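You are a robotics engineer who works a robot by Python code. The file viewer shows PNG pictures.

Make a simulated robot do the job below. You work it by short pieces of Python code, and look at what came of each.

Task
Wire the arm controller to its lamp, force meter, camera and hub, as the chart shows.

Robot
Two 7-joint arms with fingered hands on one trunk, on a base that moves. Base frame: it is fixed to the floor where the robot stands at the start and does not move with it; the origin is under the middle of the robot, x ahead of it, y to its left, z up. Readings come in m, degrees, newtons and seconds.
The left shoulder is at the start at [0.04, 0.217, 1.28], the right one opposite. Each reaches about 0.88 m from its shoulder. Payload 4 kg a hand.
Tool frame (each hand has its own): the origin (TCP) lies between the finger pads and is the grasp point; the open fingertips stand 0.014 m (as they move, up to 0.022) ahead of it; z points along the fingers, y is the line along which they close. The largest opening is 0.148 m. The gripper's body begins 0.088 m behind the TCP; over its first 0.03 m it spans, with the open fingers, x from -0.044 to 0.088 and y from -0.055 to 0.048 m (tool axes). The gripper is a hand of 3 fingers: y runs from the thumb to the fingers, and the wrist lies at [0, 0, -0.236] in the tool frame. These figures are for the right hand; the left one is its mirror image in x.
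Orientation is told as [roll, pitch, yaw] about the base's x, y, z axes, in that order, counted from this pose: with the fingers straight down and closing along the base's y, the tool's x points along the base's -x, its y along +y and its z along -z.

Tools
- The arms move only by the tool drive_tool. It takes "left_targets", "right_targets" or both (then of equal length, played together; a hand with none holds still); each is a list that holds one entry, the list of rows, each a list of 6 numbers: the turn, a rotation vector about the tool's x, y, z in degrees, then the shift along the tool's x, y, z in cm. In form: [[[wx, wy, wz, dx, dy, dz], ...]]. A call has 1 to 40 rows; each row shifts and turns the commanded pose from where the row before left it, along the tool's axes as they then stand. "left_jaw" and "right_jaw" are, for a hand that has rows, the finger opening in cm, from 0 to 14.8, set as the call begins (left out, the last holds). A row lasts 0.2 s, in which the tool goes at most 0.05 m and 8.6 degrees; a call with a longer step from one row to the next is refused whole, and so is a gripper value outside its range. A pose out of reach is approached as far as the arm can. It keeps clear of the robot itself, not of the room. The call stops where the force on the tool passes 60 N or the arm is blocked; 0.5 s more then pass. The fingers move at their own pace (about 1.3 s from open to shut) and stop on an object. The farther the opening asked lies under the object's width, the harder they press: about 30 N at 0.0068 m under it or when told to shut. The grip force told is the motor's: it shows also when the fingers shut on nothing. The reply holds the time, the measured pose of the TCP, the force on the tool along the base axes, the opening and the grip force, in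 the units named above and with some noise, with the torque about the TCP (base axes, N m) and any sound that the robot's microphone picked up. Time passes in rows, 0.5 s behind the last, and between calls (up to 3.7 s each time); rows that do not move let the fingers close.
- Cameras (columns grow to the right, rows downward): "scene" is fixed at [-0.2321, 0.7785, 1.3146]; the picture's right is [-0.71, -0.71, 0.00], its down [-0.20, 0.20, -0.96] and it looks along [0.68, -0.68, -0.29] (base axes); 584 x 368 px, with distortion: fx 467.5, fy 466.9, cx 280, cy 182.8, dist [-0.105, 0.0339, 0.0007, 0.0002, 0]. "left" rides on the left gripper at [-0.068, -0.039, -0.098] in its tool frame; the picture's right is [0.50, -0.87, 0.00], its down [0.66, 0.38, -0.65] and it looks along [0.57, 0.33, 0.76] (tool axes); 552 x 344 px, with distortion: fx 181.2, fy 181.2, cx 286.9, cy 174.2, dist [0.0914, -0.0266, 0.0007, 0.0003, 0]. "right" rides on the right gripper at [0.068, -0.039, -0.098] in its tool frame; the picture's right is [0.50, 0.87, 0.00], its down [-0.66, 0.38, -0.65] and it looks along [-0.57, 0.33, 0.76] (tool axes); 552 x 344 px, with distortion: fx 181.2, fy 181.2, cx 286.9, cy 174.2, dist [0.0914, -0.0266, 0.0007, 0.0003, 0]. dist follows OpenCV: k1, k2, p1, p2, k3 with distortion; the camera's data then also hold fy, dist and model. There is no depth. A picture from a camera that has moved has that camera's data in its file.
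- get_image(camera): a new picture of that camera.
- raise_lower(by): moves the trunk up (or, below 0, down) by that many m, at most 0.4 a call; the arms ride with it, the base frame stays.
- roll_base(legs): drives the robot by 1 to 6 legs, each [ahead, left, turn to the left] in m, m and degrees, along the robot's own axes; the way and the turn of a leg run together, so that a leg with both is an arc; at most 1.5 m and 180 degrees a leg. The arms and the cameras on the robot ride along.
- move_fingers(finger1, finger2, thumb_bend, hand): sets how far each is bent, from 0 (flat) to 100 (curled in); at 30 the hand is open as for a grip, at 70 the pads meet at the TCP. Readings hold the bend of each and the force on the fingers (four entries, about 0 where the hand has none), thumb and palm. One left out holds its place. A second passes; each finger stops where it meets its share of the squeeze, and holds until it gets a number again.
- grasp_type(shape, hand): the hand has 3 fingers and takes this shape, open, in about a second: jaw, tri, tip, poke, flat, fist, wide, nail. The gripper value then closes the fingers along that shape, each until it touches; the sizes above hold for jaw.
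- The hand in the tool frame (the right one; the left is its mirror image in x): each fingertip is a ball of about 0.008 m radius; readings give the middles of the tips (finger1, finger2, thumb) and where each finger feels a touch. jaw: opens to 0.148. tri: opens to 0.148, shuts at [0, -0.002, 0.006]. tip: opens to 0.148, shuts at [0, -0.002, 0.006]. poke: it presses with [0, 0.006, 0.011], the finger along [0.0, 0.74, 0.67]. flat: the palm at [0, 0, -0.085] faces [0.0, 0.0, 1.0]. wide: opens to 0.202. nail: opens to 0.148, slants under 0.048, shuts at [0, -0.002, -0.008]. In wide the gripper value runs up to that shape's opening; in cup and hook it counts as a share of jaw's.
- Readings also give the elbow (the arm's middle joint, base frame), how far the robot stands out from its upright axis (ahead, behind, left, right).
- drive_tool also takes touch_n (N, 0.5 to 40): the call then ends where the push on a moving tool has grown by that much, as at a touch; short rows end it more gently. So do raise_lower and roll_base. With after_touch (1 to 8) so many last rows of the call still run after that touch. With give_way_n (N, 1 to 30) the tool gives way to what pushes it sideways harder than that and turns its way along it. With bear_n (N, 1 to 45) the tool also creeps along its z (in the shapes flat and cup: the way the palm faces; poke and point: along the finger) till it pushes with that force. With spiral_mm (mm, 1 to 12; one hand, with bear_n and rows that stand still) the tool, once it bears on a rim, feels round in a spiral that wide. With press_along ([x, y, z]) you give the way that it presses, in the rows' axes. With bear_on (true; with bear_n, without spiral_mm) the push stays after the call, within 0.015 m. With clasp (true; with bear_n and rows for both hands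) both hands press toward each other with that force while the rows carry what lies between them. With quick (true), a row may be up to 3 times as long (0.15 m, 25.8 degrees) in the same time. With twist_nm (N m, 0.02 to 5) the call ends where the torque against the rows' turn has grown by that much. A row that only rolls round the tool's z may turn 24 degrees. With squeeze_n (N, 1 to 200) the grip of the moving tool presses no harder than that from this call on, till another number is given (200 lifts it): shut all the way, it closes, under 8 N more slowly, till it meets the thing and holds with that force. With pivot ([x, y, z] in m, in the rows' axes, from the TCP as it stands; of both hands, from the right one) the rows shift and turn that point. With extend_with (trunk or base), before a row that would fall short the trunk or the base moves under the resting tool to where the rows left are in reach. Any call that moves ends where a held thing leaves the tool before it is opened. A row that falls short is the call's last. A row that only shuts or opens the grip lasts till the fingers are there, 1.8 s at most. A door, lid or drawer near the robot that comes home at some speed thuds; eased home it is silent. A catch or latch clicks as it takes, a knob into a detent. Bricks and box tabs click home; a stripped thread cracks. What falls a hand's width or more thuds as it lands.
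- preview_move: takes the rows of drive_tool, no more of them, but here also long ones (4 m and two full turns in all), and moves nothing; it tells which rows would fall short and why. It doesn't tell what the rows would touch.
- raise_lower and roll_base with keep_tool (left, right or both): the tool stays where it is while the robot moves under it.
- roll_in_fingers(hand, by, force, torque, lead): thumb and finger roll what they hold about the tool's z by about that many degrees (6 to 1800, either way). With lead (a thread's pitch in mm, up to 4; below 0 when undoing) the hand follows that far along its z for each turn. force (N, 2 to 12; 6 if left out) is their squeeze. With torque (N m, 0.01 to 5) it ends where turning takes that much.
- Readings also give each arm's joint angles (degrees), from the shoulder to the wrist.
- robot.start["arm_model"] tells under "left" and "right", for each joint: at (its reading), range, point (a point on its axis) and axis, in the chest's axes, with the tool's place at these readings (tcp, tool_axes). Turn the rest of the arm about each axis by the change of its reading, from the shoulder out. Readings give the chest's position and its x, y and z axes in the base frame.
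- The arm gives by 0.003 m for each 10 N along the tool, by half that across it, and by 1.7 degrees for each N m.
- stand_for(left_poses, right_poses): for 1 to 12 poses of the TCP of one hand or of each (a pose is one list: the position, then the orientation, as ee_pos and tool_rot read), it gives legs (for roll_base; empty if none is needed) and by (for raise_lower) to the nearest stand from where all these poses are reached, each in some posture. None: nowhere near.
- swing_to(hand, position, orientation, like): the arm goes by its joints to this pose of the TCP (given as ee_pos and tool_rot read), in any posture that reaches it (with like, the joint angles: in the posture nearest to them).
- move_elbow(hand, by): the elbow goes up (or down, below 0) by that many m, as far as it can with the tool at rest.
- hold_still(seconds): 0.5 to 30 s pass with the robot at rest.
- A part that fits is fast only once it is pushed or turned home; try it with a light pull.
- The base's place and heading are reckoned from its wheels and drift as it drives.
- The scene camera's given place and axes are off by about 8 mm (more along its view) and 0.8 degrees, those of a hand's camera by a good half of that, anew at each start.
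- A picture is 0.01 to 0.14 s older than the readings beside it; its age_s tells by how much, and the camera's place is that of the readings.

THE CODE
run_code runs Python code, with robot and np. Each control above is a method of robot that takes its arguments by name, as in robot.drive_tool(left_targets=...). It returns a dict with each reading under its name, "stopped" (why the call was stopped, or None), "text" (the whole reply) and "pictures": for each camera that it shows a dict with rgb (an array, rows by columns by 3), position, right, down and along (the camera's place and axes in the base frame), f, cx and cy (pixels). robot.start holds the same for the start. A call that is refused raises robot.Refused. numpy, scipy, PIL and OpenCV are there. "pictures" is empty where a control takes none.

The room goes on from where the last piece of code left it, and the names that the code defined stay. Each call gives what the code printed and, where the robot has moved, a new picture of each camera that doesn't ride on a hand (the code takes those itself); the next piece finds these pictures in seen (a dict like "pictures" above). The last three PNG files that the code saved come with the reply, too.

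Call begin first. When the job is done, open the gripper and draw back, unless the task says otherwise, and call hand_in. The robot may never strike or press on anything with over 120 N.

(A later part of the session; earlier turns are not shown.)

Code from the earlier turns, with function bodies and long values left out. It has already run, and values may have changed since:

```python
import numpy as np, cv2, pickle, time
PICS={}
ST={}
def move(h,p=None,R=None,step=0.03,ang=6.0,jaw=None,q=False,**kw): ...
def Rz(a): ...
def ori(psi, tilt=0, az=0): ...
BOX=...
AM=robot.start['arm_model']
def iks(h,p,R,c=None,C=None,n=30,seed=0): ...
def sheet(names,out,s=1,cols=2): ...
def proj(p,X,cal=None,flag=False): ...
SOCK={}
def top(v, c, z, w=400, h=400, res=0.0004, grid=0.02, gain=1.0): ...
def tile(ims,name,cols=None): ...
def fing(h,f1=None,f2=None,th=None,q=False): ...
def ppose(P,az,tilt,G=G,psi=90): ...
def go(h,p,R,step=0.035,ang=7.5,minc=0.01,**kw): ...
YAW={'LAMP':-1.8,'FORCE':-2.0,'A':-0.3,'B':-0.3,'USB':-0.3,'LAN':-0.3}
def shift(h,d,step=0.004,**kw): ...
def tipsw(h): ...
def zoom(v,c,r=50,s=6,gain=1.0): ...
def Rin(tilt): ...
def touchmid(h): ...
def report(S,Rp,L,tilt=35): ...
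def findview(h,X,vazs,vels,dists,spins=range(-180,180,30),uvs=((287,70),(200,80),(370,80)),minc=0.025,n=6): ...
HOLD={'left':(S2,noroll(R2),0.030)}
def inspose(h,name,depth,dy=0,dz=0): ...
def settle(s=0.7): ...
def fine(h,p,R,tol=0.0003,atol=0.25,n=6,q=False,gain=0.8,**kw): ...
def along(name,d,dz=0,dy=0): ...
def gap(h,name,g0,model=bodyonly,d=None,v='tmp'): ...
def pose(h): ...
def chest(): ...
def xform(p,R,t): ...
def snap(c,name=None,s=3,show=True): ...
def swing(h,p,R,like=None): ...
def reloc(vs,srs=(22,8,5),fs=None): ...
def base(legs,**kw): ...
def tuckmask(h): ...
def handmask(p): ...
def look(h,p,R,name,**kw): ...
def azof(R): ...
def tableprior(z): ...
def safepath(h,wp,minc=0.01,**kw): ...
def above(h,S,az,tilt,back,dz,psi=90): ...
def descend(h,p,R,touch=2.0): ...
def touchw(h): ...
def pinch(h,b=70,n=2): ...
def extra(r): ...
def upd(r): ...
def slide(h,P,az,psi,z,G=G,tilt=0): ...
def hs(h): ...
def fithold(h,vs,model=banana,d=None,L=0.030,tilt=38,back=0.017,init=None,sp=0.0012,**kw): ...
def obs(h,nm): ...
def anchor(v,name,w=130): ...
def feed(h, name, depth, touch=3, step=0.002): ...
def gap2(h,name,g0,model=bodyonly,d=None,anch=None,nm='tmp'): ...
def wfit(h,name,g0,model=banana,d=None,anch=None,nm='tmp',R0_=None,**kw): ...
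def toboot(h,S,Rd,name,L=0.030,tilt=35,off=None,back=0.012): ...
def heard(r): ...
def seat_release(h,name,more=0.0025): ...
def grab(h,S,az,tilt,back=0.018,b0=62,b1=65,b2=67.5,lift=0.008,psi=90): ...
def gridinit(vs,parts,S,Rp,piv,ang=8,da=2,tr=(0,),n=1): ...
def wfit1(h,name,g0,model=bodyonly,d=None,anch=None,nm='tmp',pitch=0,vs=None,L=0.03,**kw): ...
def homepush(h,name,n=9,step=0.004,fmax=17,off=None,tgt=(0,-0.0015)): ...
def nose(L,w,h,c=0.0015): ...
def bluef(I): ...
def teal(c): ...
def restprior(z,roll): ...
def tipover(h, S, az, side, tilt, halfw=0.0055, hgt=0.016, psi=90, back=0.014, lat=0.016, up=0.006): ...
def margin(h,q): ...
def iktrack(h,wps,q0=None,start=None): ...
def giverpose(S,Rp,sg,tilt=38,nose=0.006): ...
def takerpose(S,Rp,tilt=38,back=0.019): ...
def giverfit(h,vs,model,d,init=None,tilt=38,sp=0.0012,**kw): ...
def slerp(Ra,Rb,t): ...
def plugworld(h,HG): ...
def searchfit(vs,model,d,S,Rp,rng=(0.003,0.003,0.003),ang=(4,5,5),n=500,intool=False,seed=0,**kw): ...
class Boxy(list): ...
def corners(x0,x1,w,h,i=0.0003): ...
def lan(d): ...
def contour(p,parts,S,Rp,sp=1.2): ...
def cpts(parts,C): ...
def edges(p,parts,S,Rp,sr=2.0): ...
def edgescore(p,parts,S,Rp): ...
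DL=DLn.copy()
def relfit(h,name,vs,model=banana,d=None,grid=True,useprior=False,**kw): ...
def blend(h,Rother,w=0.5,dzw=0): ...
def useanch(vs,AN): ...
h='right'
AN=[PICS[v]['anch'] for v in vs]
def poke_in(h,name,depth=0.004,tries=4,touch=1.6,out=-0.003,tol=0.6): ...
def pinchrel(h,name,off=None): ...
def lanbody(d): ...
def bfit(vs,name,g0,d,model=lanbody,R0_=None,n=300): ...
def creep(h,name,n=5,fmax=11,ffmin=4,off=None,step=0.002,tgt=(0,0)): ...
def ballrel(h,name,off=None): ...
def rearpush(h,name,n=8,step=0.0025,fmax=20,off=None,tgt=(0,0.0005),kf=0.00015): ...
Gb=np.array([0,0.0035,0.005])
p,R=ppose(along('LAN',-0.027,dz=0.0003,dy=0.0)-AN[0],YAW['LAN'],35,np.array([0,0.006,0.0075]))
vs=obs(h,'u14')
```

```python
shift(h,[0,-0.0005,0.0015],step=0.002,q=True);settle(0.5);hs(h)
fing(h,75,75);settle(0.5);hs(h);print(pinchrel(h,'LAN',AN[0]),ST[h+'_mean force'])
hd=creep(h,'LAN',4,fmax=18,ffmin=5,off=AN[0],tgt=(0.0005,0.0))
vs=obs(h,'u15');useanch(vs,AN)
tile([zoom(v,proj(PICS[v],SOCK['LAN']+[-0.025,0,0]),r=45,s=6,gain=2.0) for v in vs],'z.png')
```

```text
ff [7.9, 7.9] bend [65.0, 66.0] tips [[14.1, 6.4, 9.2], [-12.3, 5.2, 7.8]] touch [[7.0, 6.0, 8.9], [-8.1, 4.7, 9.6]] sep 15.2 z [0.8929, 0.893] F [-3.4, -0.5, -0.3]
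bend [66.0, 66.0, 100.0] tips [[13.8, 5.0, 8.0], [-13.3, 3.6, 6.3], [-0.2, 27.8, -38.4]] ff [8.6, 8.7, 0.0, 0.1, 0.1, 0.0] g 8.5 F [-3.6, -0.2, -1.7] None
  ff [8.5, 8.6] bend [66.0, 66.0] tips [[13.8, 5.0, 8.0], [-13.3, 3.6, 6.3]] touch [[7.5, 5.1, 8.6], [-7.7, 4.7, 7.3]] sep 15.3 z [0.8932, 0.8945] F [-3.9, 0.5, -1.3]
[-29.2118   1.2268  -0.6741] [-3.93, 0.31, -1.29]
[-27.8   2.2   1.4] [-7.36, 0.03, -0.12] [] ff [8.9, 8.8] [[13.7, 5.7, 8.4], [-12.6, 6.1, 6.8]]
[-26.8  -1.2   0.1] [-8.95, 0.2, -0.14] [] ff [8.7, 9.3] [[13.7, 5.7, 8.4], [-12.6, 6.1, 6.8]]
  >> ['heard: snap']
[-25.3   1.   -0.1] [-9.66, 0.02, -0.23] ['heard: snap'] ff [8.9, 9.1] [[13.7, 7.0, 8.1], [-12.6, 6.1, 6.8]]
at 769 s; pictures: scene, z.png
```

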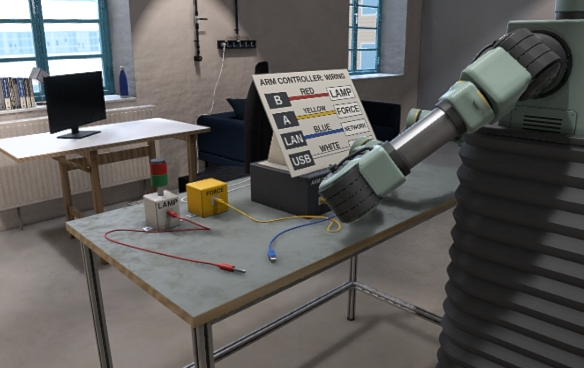

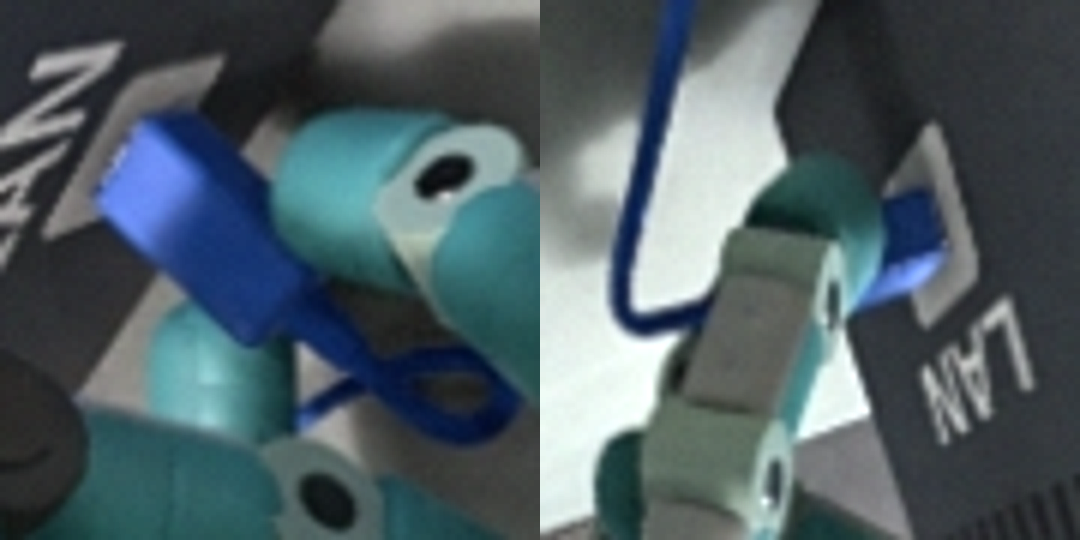

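```python
shift(h,[0.0025,0,0],step=0.0013,touch_n=4,q=True);settle(0.5);print(ST[h+'_mean force']);hs(h)
shift(h,[-0.004,0,0],step=0.002,q=True);settle(0.5);print(ST[h+'_mean force'])
fing(h,60,60,q=True)
shift(h,[-0.003,0,0.02],step=0.005,q=True);settle(0.5)
vs=obs(h,'u16');useanch(vs,AN);S_,R_=bfit(vs,'LAN',0.001,DL)
tile([zoom(v,proj(PICS[v],SOCK['LAN']+[-0.02,0,0]),r=45,s=6,gain=2.0) for v in vs],'z.png')
sheet(vs,'s.png',1.5)
```

```text
[-10.96, -0.27, 0.38]
  ff [9.3, 9.2] bend [65.0, 66.0] tips [[13.7, 7.0, 8.1], [-13.4, 7.2, 6.4]] touch [[8.7, 7.5, 7.6], [-7.0, 6.9, 8.6]] sep 15.7 z [0.8946, 0.8941] F [-10.9, 0.7, 0.5]
[-5.5, 0.86, -1.4]
shoulder [0.6 1.3 1.1] tip [13.5  1.6  0.8] roll -0.2 pitch-up -1.1 yaw 1.5
at 775 s; pictures: scene, fit.png, z.png, s.png
```

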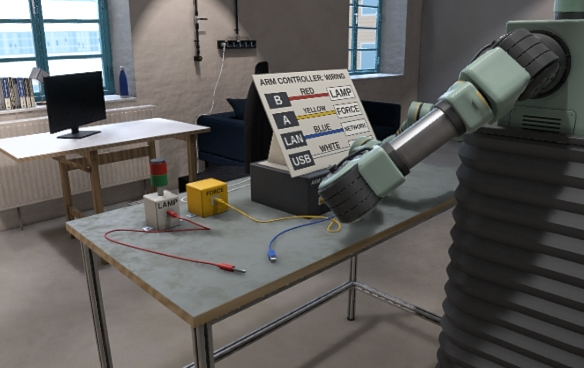

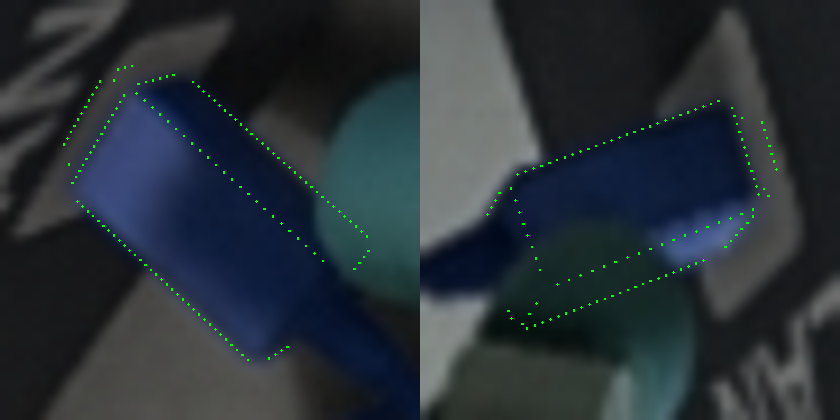

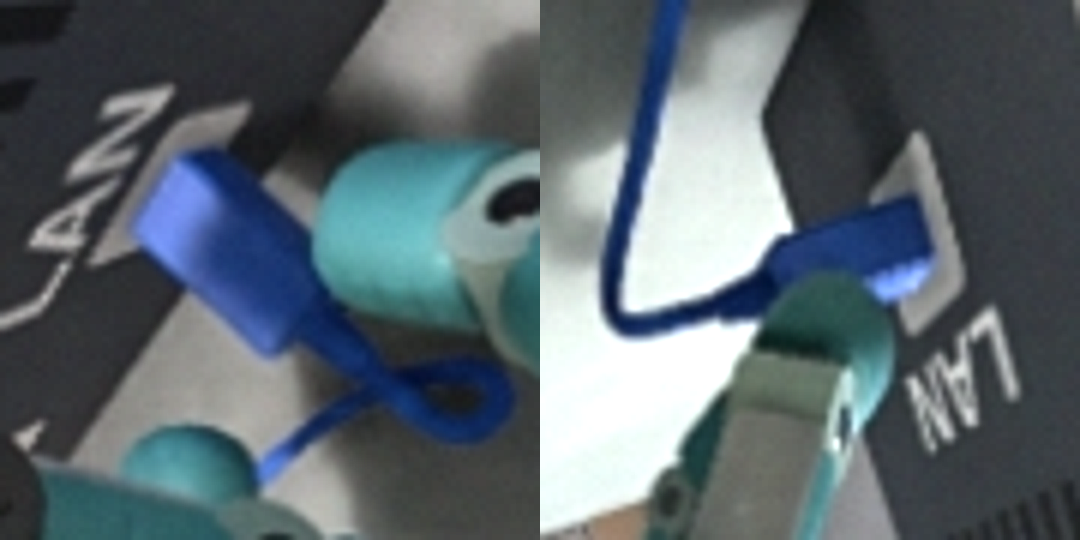

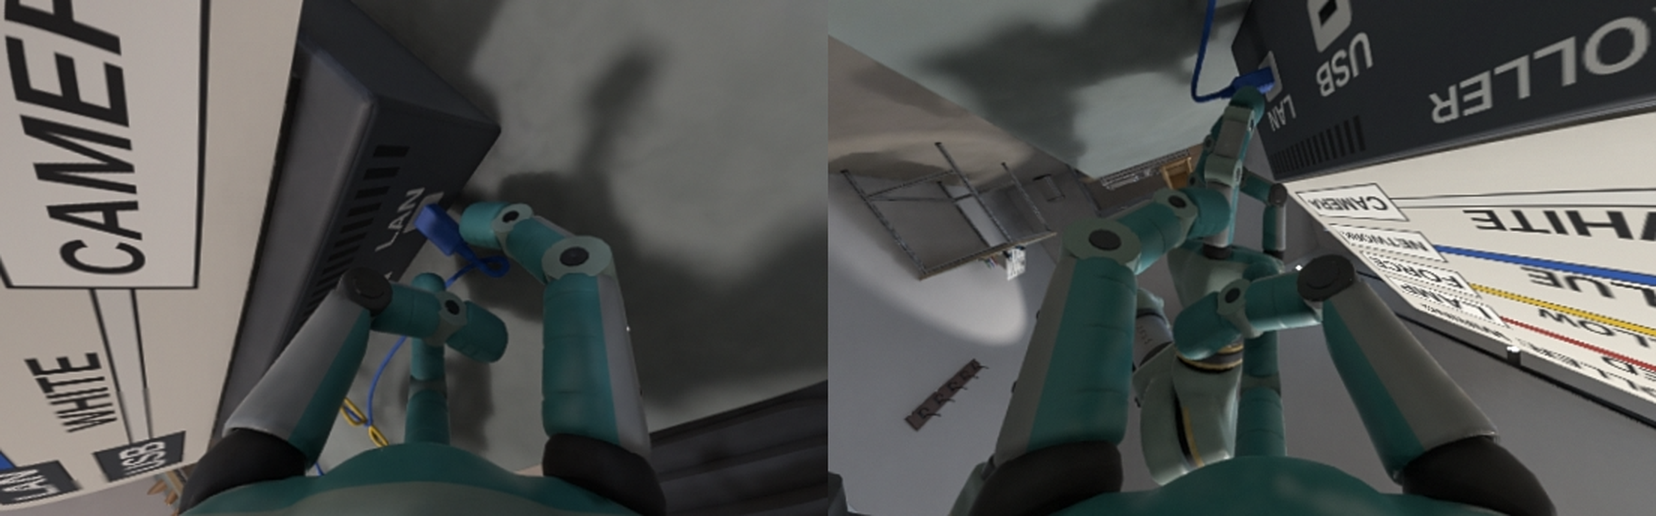

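```python
BOX['nplug']=([0.50,-0.412,0.85],[0.557,-0.394,0.903])
print(pose('right')[0],pose('left')[0],ST['left_joint angles'],ST['right_joint angles'])
safepath('right',[(pose('right')[0]+[-0.02,-0.01,0.03],pose('right')[1]),((0.44,-0.50,1.02),ori(90,30,0))],minc=0.0)
safepath('left',[(pose('left')[0]+[-0.03,0.04,0.03],pose('left')[1]),((0.45,-0.10,1.04),ori(150,25,-10))],minc=0.005)
settle(0.5);snap('left','v0',show=False)
print(ST['left_joint angles'])
sheet(['v0'],'s.png',2,1)
```

```text
[ 0.5324 -0.4018  0.9254] [ 0.4765 -0.3043  0.9798] [38.8, 42.0, -65.9, 118.1, 45.9, -29.4, -60.8] [48.2, 26.1, -66.7, 114.3, 60.8, -116.4, -71.7]
hand ('nplug', 0.011) arm ('ctrl', 0.159) other arm 0.032 ik err 0.0001 q [  57.   45.  -62.  139.   94. -132.  -55.]
right t 776.6 pos [ 0.4416 -0.5019  1.0205] rpy [-29.8, -0.4, 89.8] F [0.0, 0.0, -0.4] T [0.01, 0.04, -0.03] open 0.0371 g 0.0 | stopped: None
hand ('yloop', 0.039) arm ('yloop', 0.123) other arm 0.146 ik err 0.0001 q [  76.   53.  -78.  135.   94. -106.  -16.]
left t 780.2 pos [ 0.4524 -0.0981  1.0391] rpy [-13.1, 21.3, 137.4] F [0.3, -0.2, -0.3] T [-0.02, 0.0, 0.0] open 0.0374 g 0.0 | stopped: None
[76.7, 53.6, -78.9, 135.8, 94.5, -106.1, -15.8]
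at 781 s; pictures: scene, s.png
```

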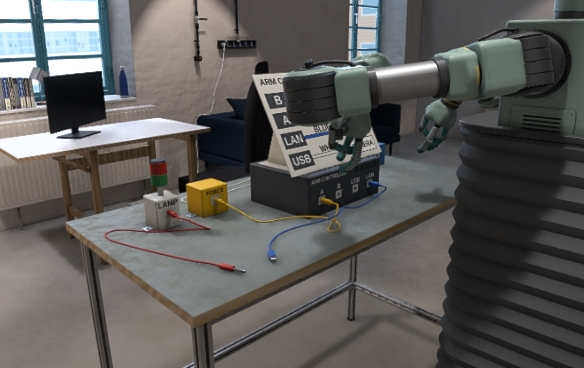

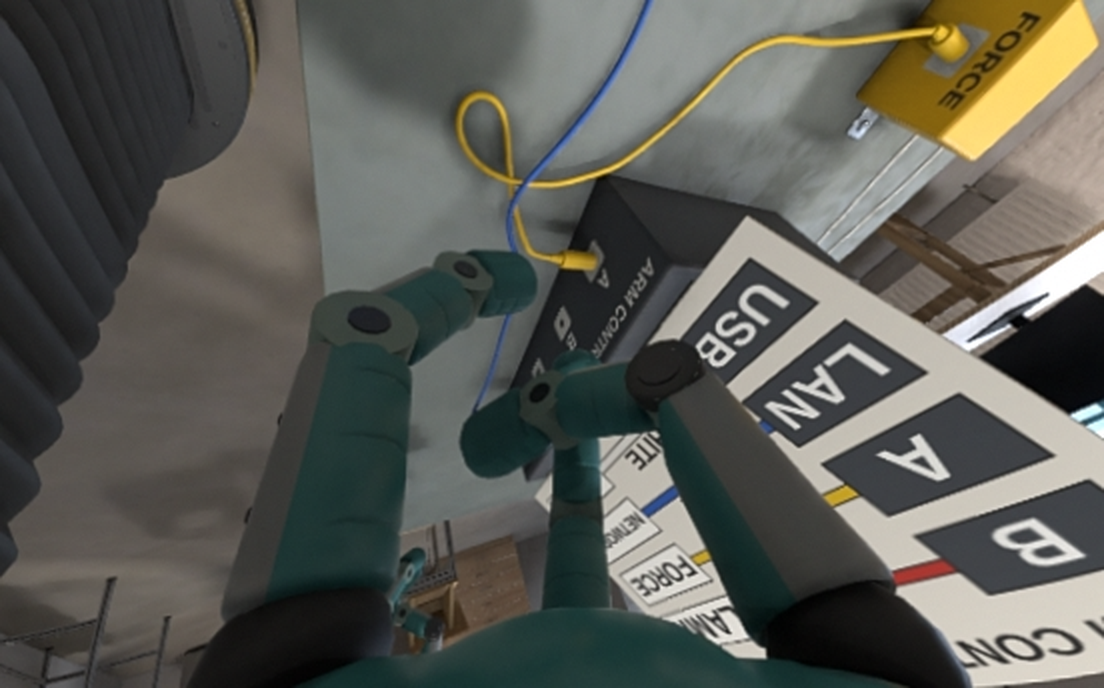

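```python
h='left'
look(h,(0.44,0.10,1.0),ori(150,20,-10),'v1',q=True)
look(h,(0.44,0.06,0.96),ori(120,20,0),'v2',q=True)
sheet(['v1','v2'],'s.png',1.5)
tile([top(v,(0.47,0.13),0.856,400,400,0.0004,gain=1.2) for v in('v1','v2')],'t.png')
```

```text
at 785 s; pictures: scene, s.png, t.png
```

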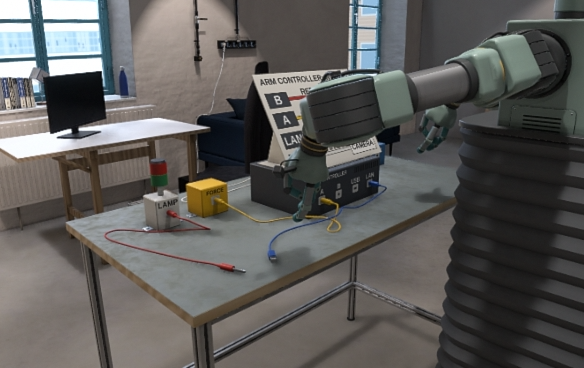

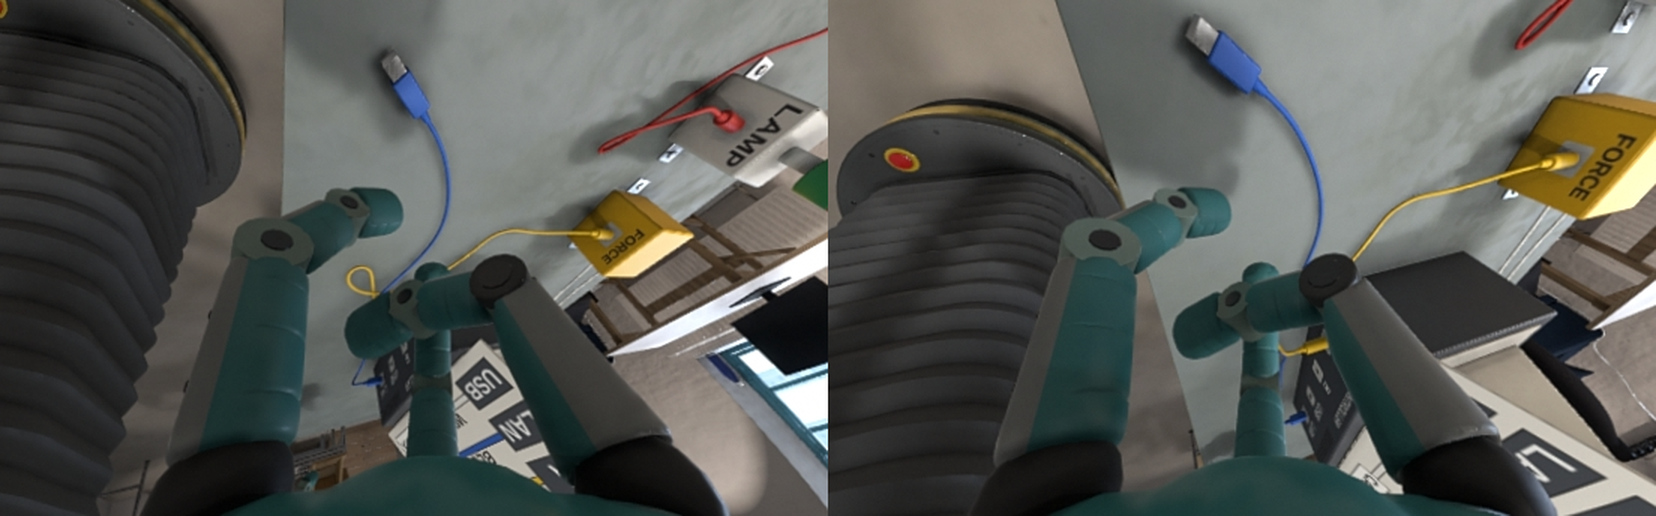

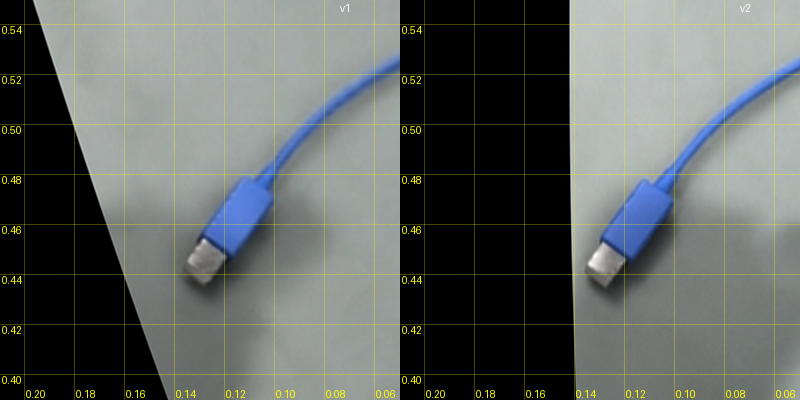

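```python
S1,R1,_=searchfit(['v1','v2'],lan,DL,np.array([0.451,0.123,0.856]),Rz(146),rng=(0.003,0.003,0.001),ang=(3,3,5),n=300,prior=restprior(0.856,0))
print(S1,azof(R1))
az1=azof(R1)
c0,C0=chest();print(c0,ST['trunk travel left (down, up)'],ST['stands out'],AM['right']['range'])
for by in (0.1,0.25,0.4,0.55):
    for tilt in (38,30):
        p,R=above('right',S1,az1,tilt,0.019,0)
        s=iks('right',p,R,c=c0+[0,by+0.303,0],C=C0,n=20)
        s=[x for x in s if x[1][5]<0]
        print(by,tilt,[(round(x[0]),x[1].round().tolist(),x[2].round(2).tolist()) for x in s[:2]])
```

```text
S [449.8 124.5 856.3] dir [-0.8034  0.5954  0.0031] d [29.5 15.3 11.8 12.9 12.   8. ] n [97, 118] med px 0.24 sd [0.47 0.35 0.47 0.75 0.52 0.3 ] shift [[0.4, 0.3], [-0.6, 0.3]]
[0.4498 0.1245 0.8563] 143.45691297424077
[ 0.0021 -0.304   1.2787] [-0.449, 0.057] [0.465, 0.276, 0.63, 0.535] [[-66.0, 170.0], [-23.0, 147.0], [-147.0, 147.0], [2.0, 144.0], [-164.0, 164.0], [-164.0, 164.0], [-172.0, 172.0]]
0.1 38 [(30, [61.0, 7.0, -72.0, 52.0, 132.0, -111.0, 112.0], [0.36, -0.14, 1.11]), (18, [70.0, 8.0, -95.0, 52.0, 146.0, -95.0, 102.0], [0.38, -0.14, 1.15])]
0.1 30 [(32, [60.0, 9.0, -72.0, 62.0, 123.0, -108.0, 119.0], [0.36, -0.15, 1.11]), (31, [70.0, 10.0, -93.0, 62.0, 133.0, -92.0, 110.0], [0.38, -0.15, 1.15])]
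0.25 38 [(27, [58.0, 24.0, -67.0, 60.0, 137.0, -120.0, 109.0], [0.33, -0.09, 1.11]), (26, [59.0, 25.0, -71.0, 60.0, 138.0, -117.0, 107.0], [0.34, -0.1, 1.11])]
0.25 30 [(37, [55.0, 26.0, -62.0, 71.0, 127.0, -120.0, 116.0], [0.32, -0.1, 1.09]), (36, [58.0, 27.0, -70.0, 71.0, 128.0, -113.0, 113.0], [0.33, -0.11, 1.11])]
0.4 38 [(21, [60.0, 35.0, -69.0, 51.0, 143.0, -127.0, 95.0], [0.31, -0.01, 1.13]), (16, [65.0, 36.0, -82.0, 51.0, 148.0, -119.0, 89.0], [0.32, -0.01, 1.15])]
0.4 30 [(32, [55.0, 39.0, -61.0, 65.0, 132.0, -124.0, 101.0], [0.29, -0.03, 1.12]), (32, [55.0, 39.0, -62.0, 65.0, 132.0, -123.0, 101.0], [0.29, -0.03, 1.12])]
0.55 38 []
0.55 30 [(29, [62.0, 42.0, -69.0, 37.0, 135.0, -126.0, 73.0], [0.3, 0.11, 1.15]), (27, [63.0, 42.0, -72.0, 37.0, 137.0, -125.0, 72.0], [0.3, 0.11, 1.16])]
at 785 s; pictures: fit.png
```

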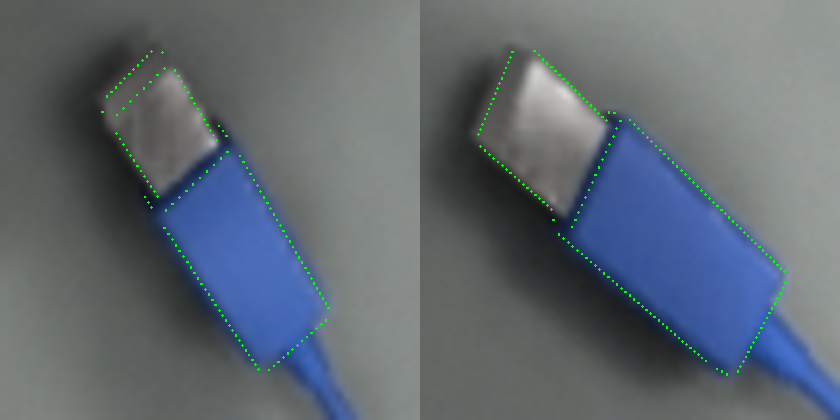

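```python
go('left',(0.42,-0.02,1.04),ori(150,20,-10),q=True)
base([[0,0.42,0]])
print(pose('right')[0],pose('left')[0],chest()[0])
look('right',(0.47,-0.16,1.05),ori(30,25,10),'r0',q=True)
look('right',(0.47,-0.28,1.05),ori(60,25,0),'r1',q=True)
reloc(['r0','r1'])
sheet(['r0','r1'],'s.png',1.5)
```

```text
base [0.0015, 0.1115, -0.6] None [0.458, 0.276, 0.616, 0.532]
[ 0.4413 -0.0864  1.0204] [0.4223 0.3951 1.0405] [0.007  0.1158 1.2788]
27 corr mm,deg [-0.13  1.88  0.97 -0.18] med px 0.16
27 corr mm,deg [-0.01 -0.01  0.02  0.01] med px 0.17
27 corr mm,deg [ 0.  0.  0. -0.] med px 0.16
at 794 s; pictures: scene, s.png
```

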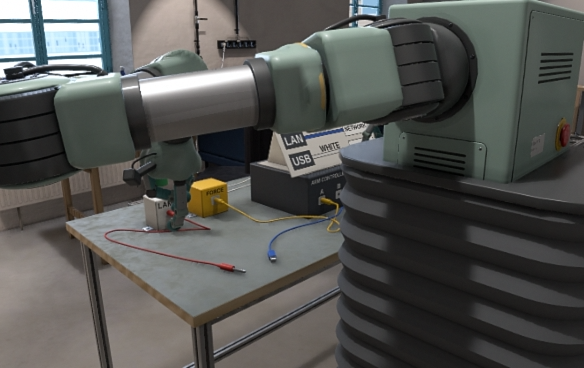

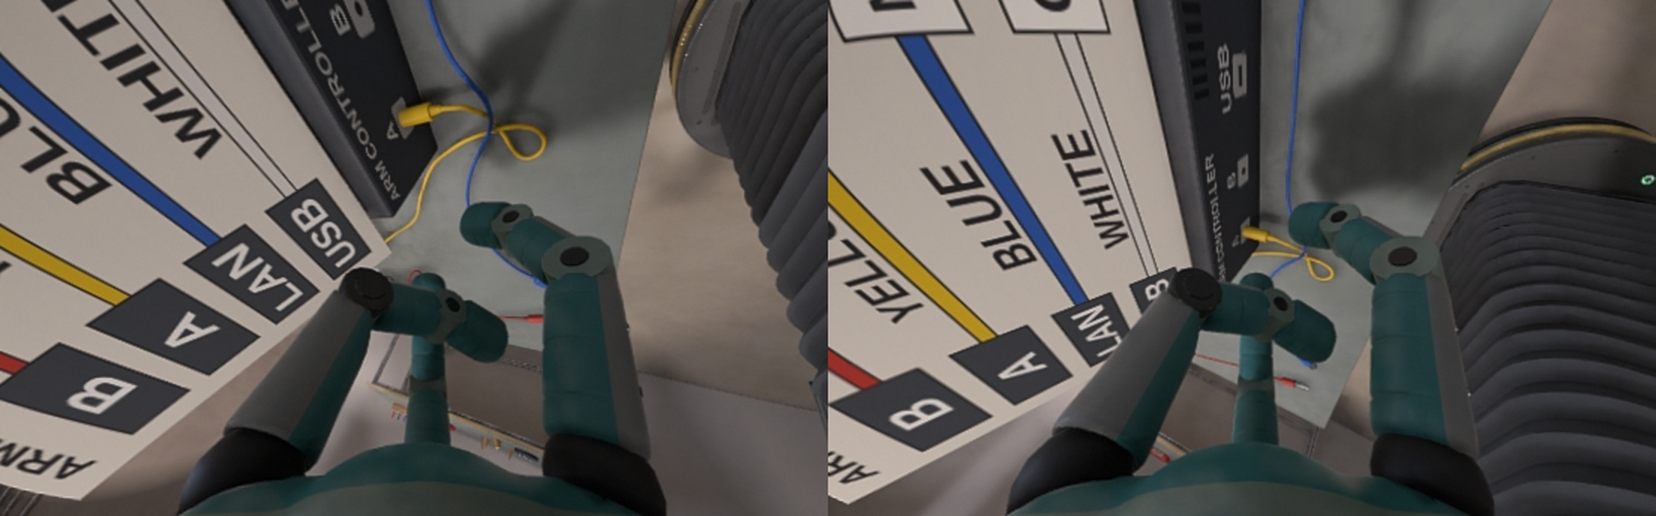

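```python
h='right'
fing(h,61,61,q=True)
p,R=above(h,S1,az1,36,0.019,0.035)
wp=[((0.43,-0.1,1.04),ori(90,10,-20)),((0.44,0.08,1.02),ori(90,5,-100)),((0.44,0.11,1.0),ori(90,10,-170)),(p+[0,0,0.05],ori(90,25,az1)),(p,R)]
print(iktrack(h,wp))
safepath(h,wp,minc=0.01);settle(0.5)
print(ST[h+'_joint angles'],ST[h+'_elbow'])
snap(h,'v3',show=False)
Sg,Rg,_=searchfit(['v3'],lan,DL,S1,R1,rng=(0.003,0.003,0.0005),ang=(1,1,3),n=200,prior=restprior(0.856,0));print(Sg,azof(Rg))
sheet(['v3'],'s.png',1.5,1)
```

```text
(array([  75.6609,   12.2863, -100.6972,   62.4594,  147.6601,  -90.6421,  104.5567]), 16.33985186456468, np.float64(0.00019891171822186224))
hand ('table', 0.035) arm ('chart', 0.06) other arm 0.142 ik err 0.0002 q [  76.   12. -101.   62.  148.  -91.  105.]
right t 805.6 pos [0.468  0.1132 0.9071] rpy [-36.1, 0.1, -126.8] F [-0.3, -0.2, -0.2] T [-0.01, 0.0, 0.0] open 0.0362 g 0.0 | stopped: None
[75.9, 13.1, -100.9, 64.4, 146.9, -89.3, 105.0] [0.3952, -0.1587, 1.1917]
S [450.8 124.8 856. ] dir [-0.7926  0.6098 -0.    ] d [29.5 15.3 11.8 12.9 12.   8. ] n [73] med px 0.1 sd [0.3  0.17 0.49 1.02 0.56 0.65] shift [[0.0, -0.0]]
[0.4508 0.1248 0.856 ] 142.42685335201134
at 806 s; pictures: scene, fit.png, s.png
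```

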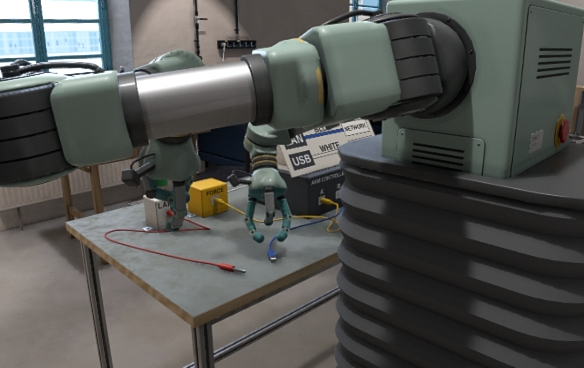

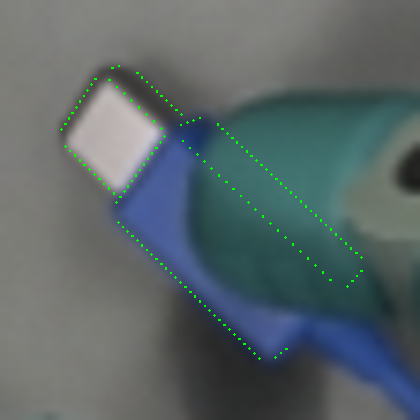

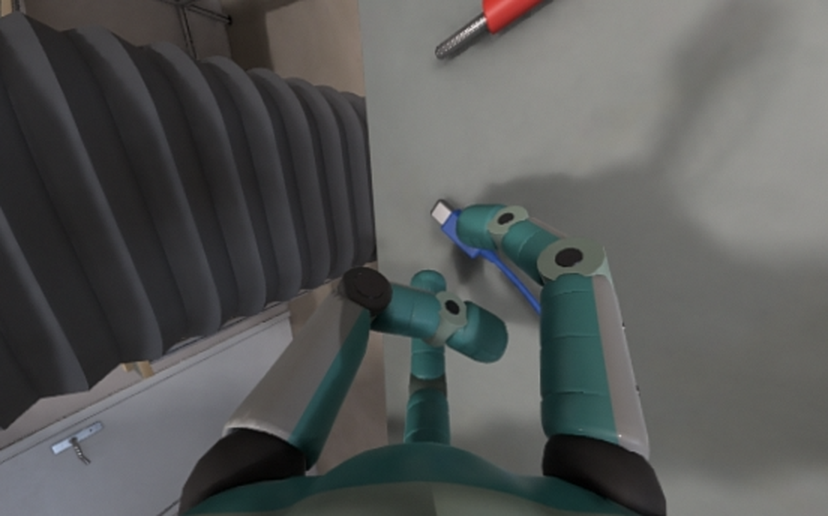

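```python
Sg=(S1+Sg)/2
grab(h,Sg,143,36,back=0.0205,b0=62,b1=64.3,b2=67.3)
snap(h,'v4',show=False);sheet(['v4'],'s.png',1.5,1)
tile([zoom('v4',(300,150),r=45,s=6,gain=1.3)],'z.png')
```

```text
>> ['stopped in row 9 (right hand): the force on the tool changed by as much as was asked; the commanded pose now l']
down err [ 1.9 -0.6  2.3] tips z [0.8605 0.8601] F [-0.77, -0.12, 2.65] ff [1.1, 1.5, 0.0]
  >> ['stopped in row 4 (right hand): the force on the tool changed by as much as was asked; the commanded pose now l']
  ff [0.6, 0.4] bend [64.0, 64.0] tips [[16.6, 10.5, 5.0], [-16.7, 9.2, 6.3]] touch [[13.1, 14.0, 14.0], [-13.2, 13.4, 15.0]] sep 26.3 z [0.8511, 0.8507] F [-0.4, -0.1, 0.8]
  ff [7.4, 8.1] bend [67.0, 64.0] tips [[12.2, 10.6, 6.1], [-16.0, 10.4, 6.4]] touch [[5.5, 10.6, 7.1], [-10.9, 10.9, 8.3]] sep 16.4 z [0.8591, 0.858] F [-1.4, 0.0, 1.8]
  ff [6.7, 6.8] bend [66.0, 63.0] tips [[11.8, 11.4, 6.5], [-15.5, 11.6, 5.3]] touch [[4.4, 11.1, 6.0], [-11.6, 12.3, 6.2]] sep 16.0 z [0.8667, 0.8658] F [0.4, 0.2, 0.3]
at 818 s; pictures: scene, s.png, z.png
```

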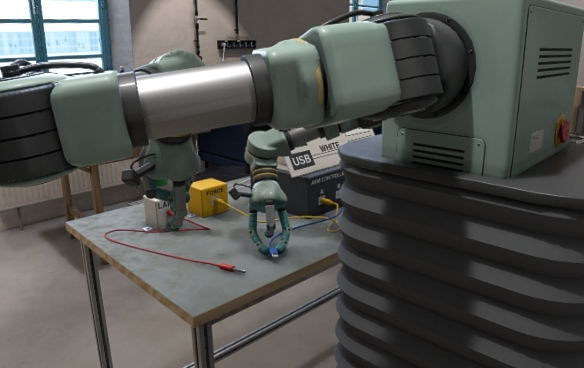

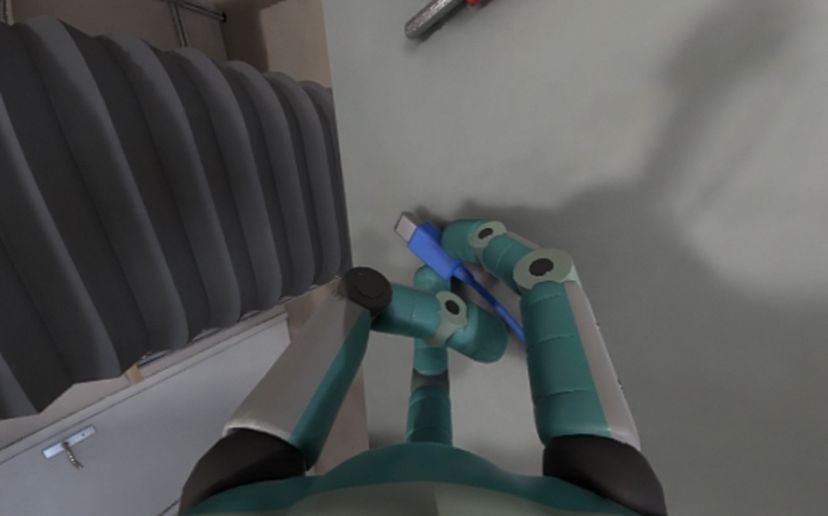

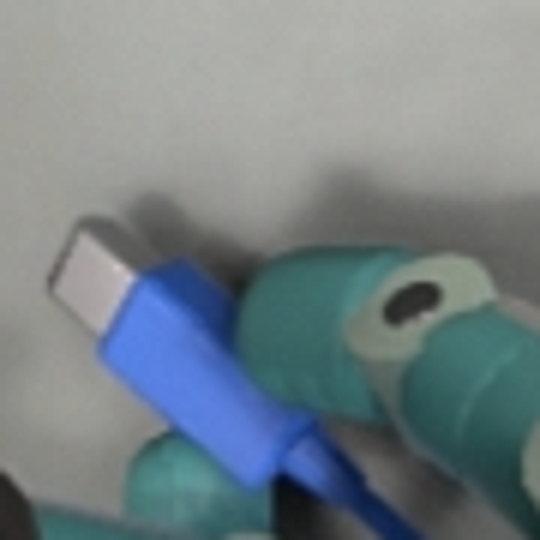

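```python
def boxhold(h,vs,d,tilt=36,back=0.02,init=None,n=300,model=lan):
    Gp=touchmid(h)
    S,Rp=(Gp+Rin(tilt)[:,0]*back,Rin(tilt)) if init is None else init[:2]
    pr=lambda S,R:np.r_[(R.T@(Gp-S))[1]/0.0007,(R.T@(Gp-S))[2]/0.003]
    S,Rp,_=searchfit(vs,model,d,S,Rp,rng=(0.004,0.001,0.003),ang=(4,6,4),n=n,intool=True,prior=pr)
    report(S,Rp,d[3],tilt);print('pinch',(Rp.T@(Gp-S)*1000).round(1));HOLD[h]=(S,Rp,d[3]);HOLD[h+'0']=HOLD[h]
boxhold(h,['v4'],DL)
t,R=pose(h)
wp=[(t+[0,-0.005,0.03],R),((0.45,0.07,0.94),ori(90,30,170)),((0.44,0.04,0.96),ori(90,25,220)),((0.44,0.0,0.97),ori(90,30,275))]
safepath(h,wp,minc=0.005,step=0.015,ang=6);settle(0.5);hs(h)
snap(h,'v5',show=False);sheet(['v5'],'s.png',1.5,1)
```

```text
S [-4.4 -5.2 22.4] dir [-0.0519 -0.8138  0.5788] d [29.5 15.3 11.8 12.9 12.   8. ] n [100] med px 0.12 sd [0.49 0.23 0.77 1.21 1.32 0.95] shift [[0.0, -0.0]]
tip(tool) mm [ -5.1 -15.7  29.9] roll -1.8 pitch-up 0.6 yaw 3.0
pinch [-23.2   0.3   3.5]
hand ('table', 0.011) arm ('chart', 0.051) other arm 0.176 ik err 0.0001 q [  83.   12. -102.  101.  131. -139.   48.]
right t 824.0 pos [ 0.4406 -0.0026  0.9703] rpy [-30.3, -0.1, 4.9] F [-0.3, -0.5, -0.3] T [-0.01, -0.01, 0.0] open 0.0338 g 7.1 | stopped: None
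  ff [6.7, 6.8] bend [66.0, 63.0] tips [[11.8, 11.4, 6.5], [-15.5, 11.6, 5.3]] touch [[4.4, 11.1, 5.7], [-10.4, 12.1, 6.3]] sep 14.8 z [0.9606, 0.9596] F [1.0, -0.7, 0.1]
at 824 s; pictures: scene, fit.png, s.png
```

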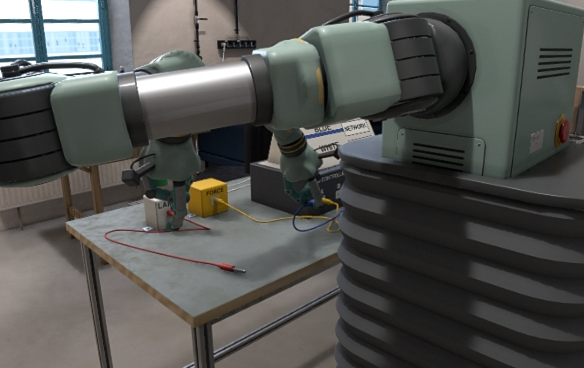

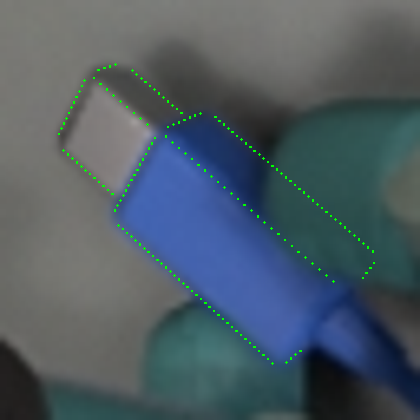

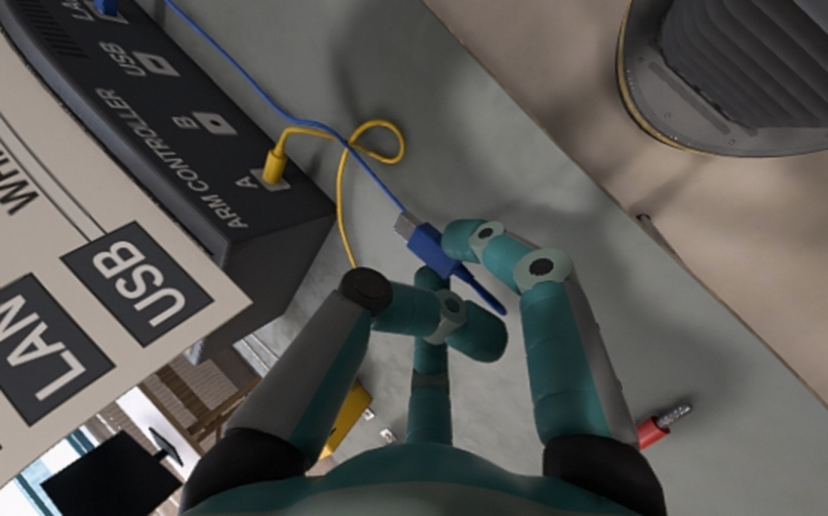

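```python
base([[0,-0.36,0]],touch_n=4);hs(h)
snap(h,'v6',show=False);snap('left','v7',show=False);sheet(['v6','v7'],'s.png',1.5)
print(pose(h)[0])
```

```text
base [0.0033, -0.2496, -0.4] None [0.491, 0.276, 0.613, 0.322]
  ff [6.8, 6.8] bend [66.0, 63.0] tips [[11.8, 11.4, 6.5], [-15.5, 11.6, 5.3]] touch [[4.9, 11.1, 6.2], [-11.2, 11.7, 5.7]] sep 16.1 z [0.9609, 0.9611] F [0.1, -0.4, -0.1]
[ 0.4369 -0.3596  0.9719]
at 832 s; pictures: scene, s.png
```

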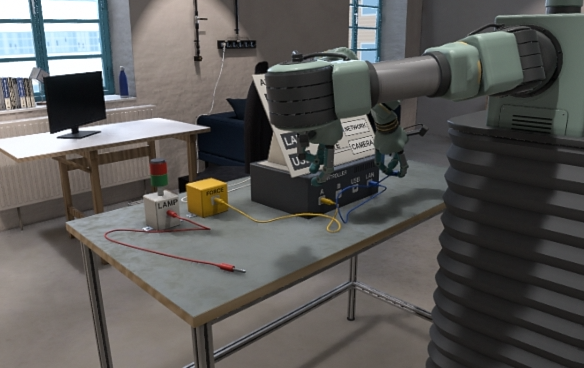

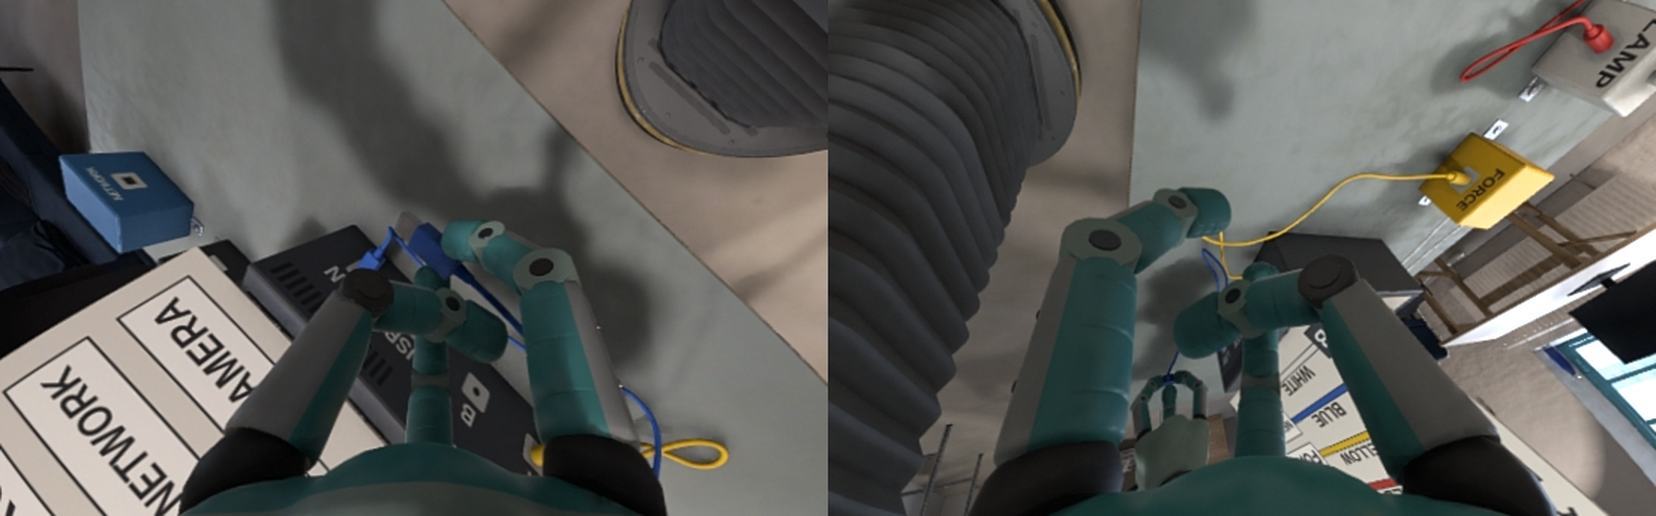

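```python
base([[0,-0.17,0]],touch_n=4);hs(h)
snap('left','v7',show=False);snap('scene','sc',show=False)
base([[0,-0.16,0]],touch_n=4);hs(h)
look('left',(0.47,-0.25,1.05),ori(150,25,-10),'l0',q=True)
look('left',(0.46,-0.36,1.05),ori(120,25,0),'l1',q=True)
reloc(['l0','l1'])
sheet(['v7','sc'][:1]+['l1'],'s.png',1.5)
print(pose(h)[0])
```

```text
base [0.0019, -0.4215, -0.9] None [0.491, 0.276, 0.613, 0.321]
  ff [6.8, 6.8] bend [66.0, 63.0] tips [[11.8, 11.4, 6.5], [-15.5, 11.6, 5.3]] touch [[5.3, 11.5, 6.4], [-11.7, 11.7, 6.6]] sep 17.0 z [0.9603, 0.96] F [-0.2, -1.0, 0.1]
base [-0.001, -0.5764, -0.6] None [0.491, 0.276, 0.613, 0.322]
  ff [6.9, 6.8] bend [66.0, 63.0] tips [[11.8, 11.4, 6.5], [-15.5, 11.6, 5.3]] touch [[5.4, 10.6, 6.4], [-11.3, 11.9, 5.6]] sep 16.8 z [0.9611, 0.9612] F [0.4, 0.3, 0.2]
20 corr mm,deg [-1.05 -0.18 -0.66  0.42] med px 0.16
20 corr mm,deg [ 0.08 -0.02 -0.05  0.01] med px 0.13
20 corr mm,deg [ 0.01 -0.   -0.01  0.  ] med px 0.12
[ 0.4354 -0.6886  0.9713]
at 845 s; pictures: scene, s.png
```

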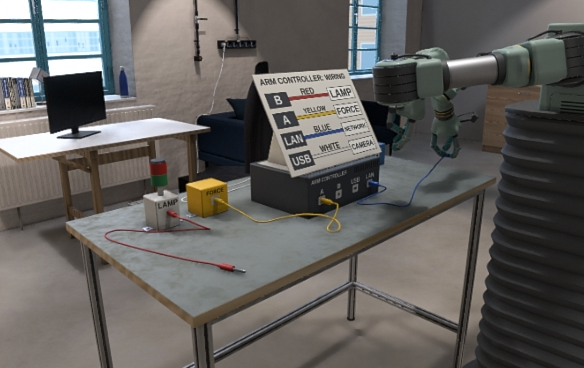

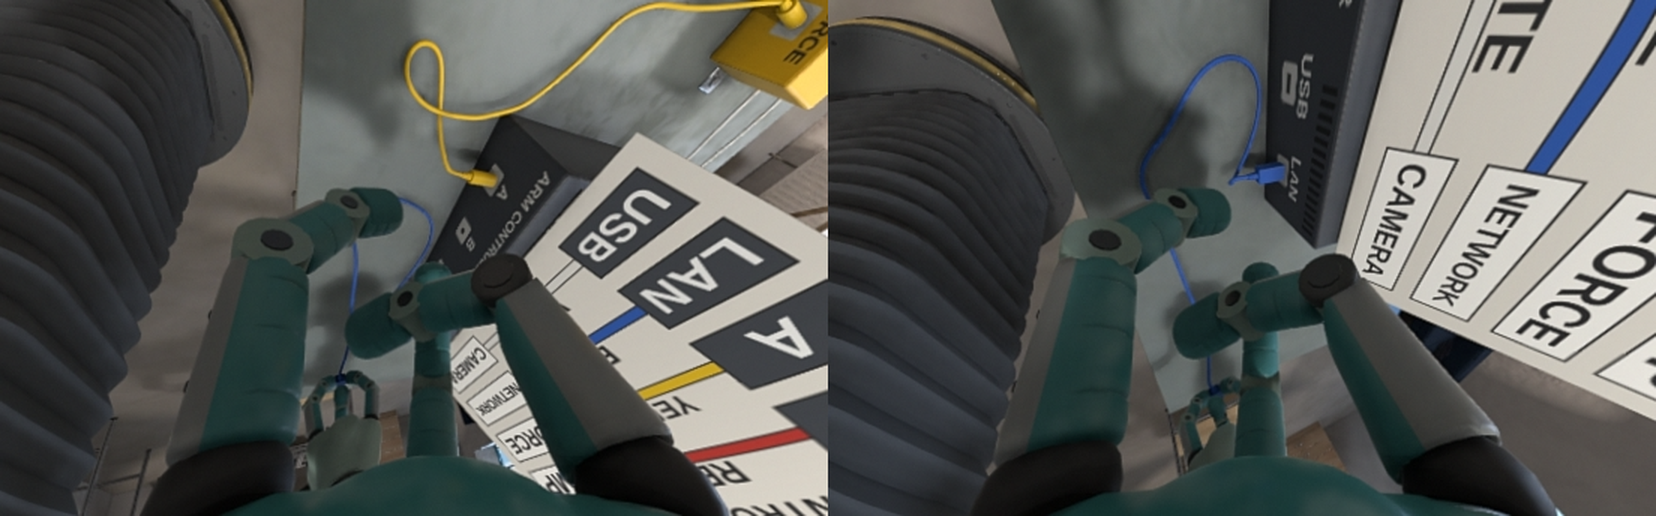

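```python
p,R=inspose(h,'HUB',-0.03)
wp=[((0.47,-0.79,0.95),ori(90,33,285)),((0.54,-0.84,0.94),ori(90,35,310)),((0.62,-0.78,0.93),ori(90,36,345)),(p+[-0.01,0,0.005],R),(p,R)]
safepath(h,wp,minc=0.005,step=0.015,ang=6);settle(0.5);hs(h)
print(ST[h+'_joint angles'])
snap(h,'w0',show=False);sheet(['w0'],'s.png',1.5,1)
anchor('w0','HUB',170)
boxhold(h,['w0'],DL,init=HOLD[h],n=200)
```

```text
hand ('table', 0.04) arm ('chart', 0.186) other arm 0.107 ik err 0.0 q [  62.   24.  -73.   74.   57.  -76. -100.]
right t 850.8 pos [ 0.6915 -0.745   0.9097] rpy [-35.6, -1.7, 85.1] F [0.1, -0.1, 0.5] T [0.0, 0.0, -0.03] open 0.0342 g 6.8 | stopped: None
  ff [6.8, 6.7] bend [66.0, 63.0] tips [[11.8, 11.4, 6.5], [-15.5, 11.6, 5.3]] touch [[4.5, 10.8, 6.2], [-11.0, 12.1, 5.7]] sep 15.6 z [0.898, 0.8981] F [0.0, -0.2, 0.3]
[65.9, 26.1, -81.3, 76.3, 58.8, -73.6, -95.1]
w0 anchor mm [-1.2  1.6  0.1] hole [13.2  9.2]
S [-5.7 -2.6 21.7] dir [-0.1177 -0.746   0.6554] d [29.5 15.3 11.8 12.9 12.   8. ] n [110] med px 0.17 sd [0.43 0.24 0.63 1.36 0.97 0.87] shift [[0.0, 0.0]]
tip(tool) mm [ -7.2 -12.2  30.2] roll -4.5 pitch-up -5.3 yaw 6.8
pinch [-21.1  -0.2   2.6]
at 851 s; pictures: scene, s.png, fit.png
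```

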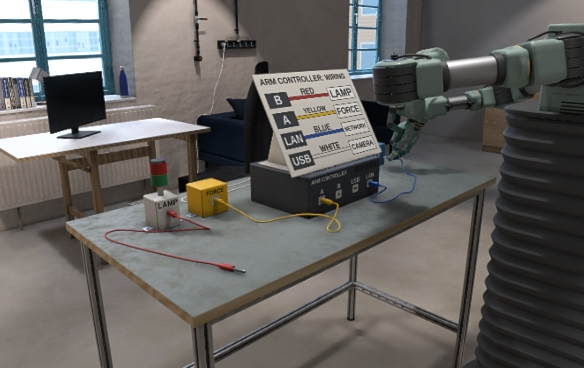

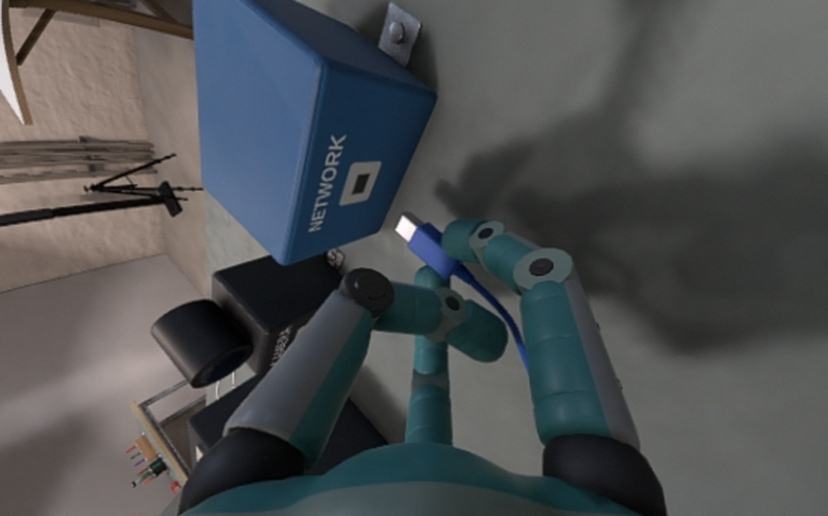

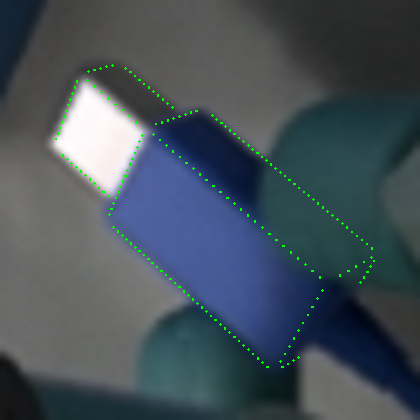

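```python
X=along('HUB',-0.012)
out=findview('left',X,(-100,-85,-70,-55),(25,40,55),(0.12,0.15,0.18),minc=0.022,n=10)
```

```text
at 851 s; pictures: none, as the robot has not moved
```

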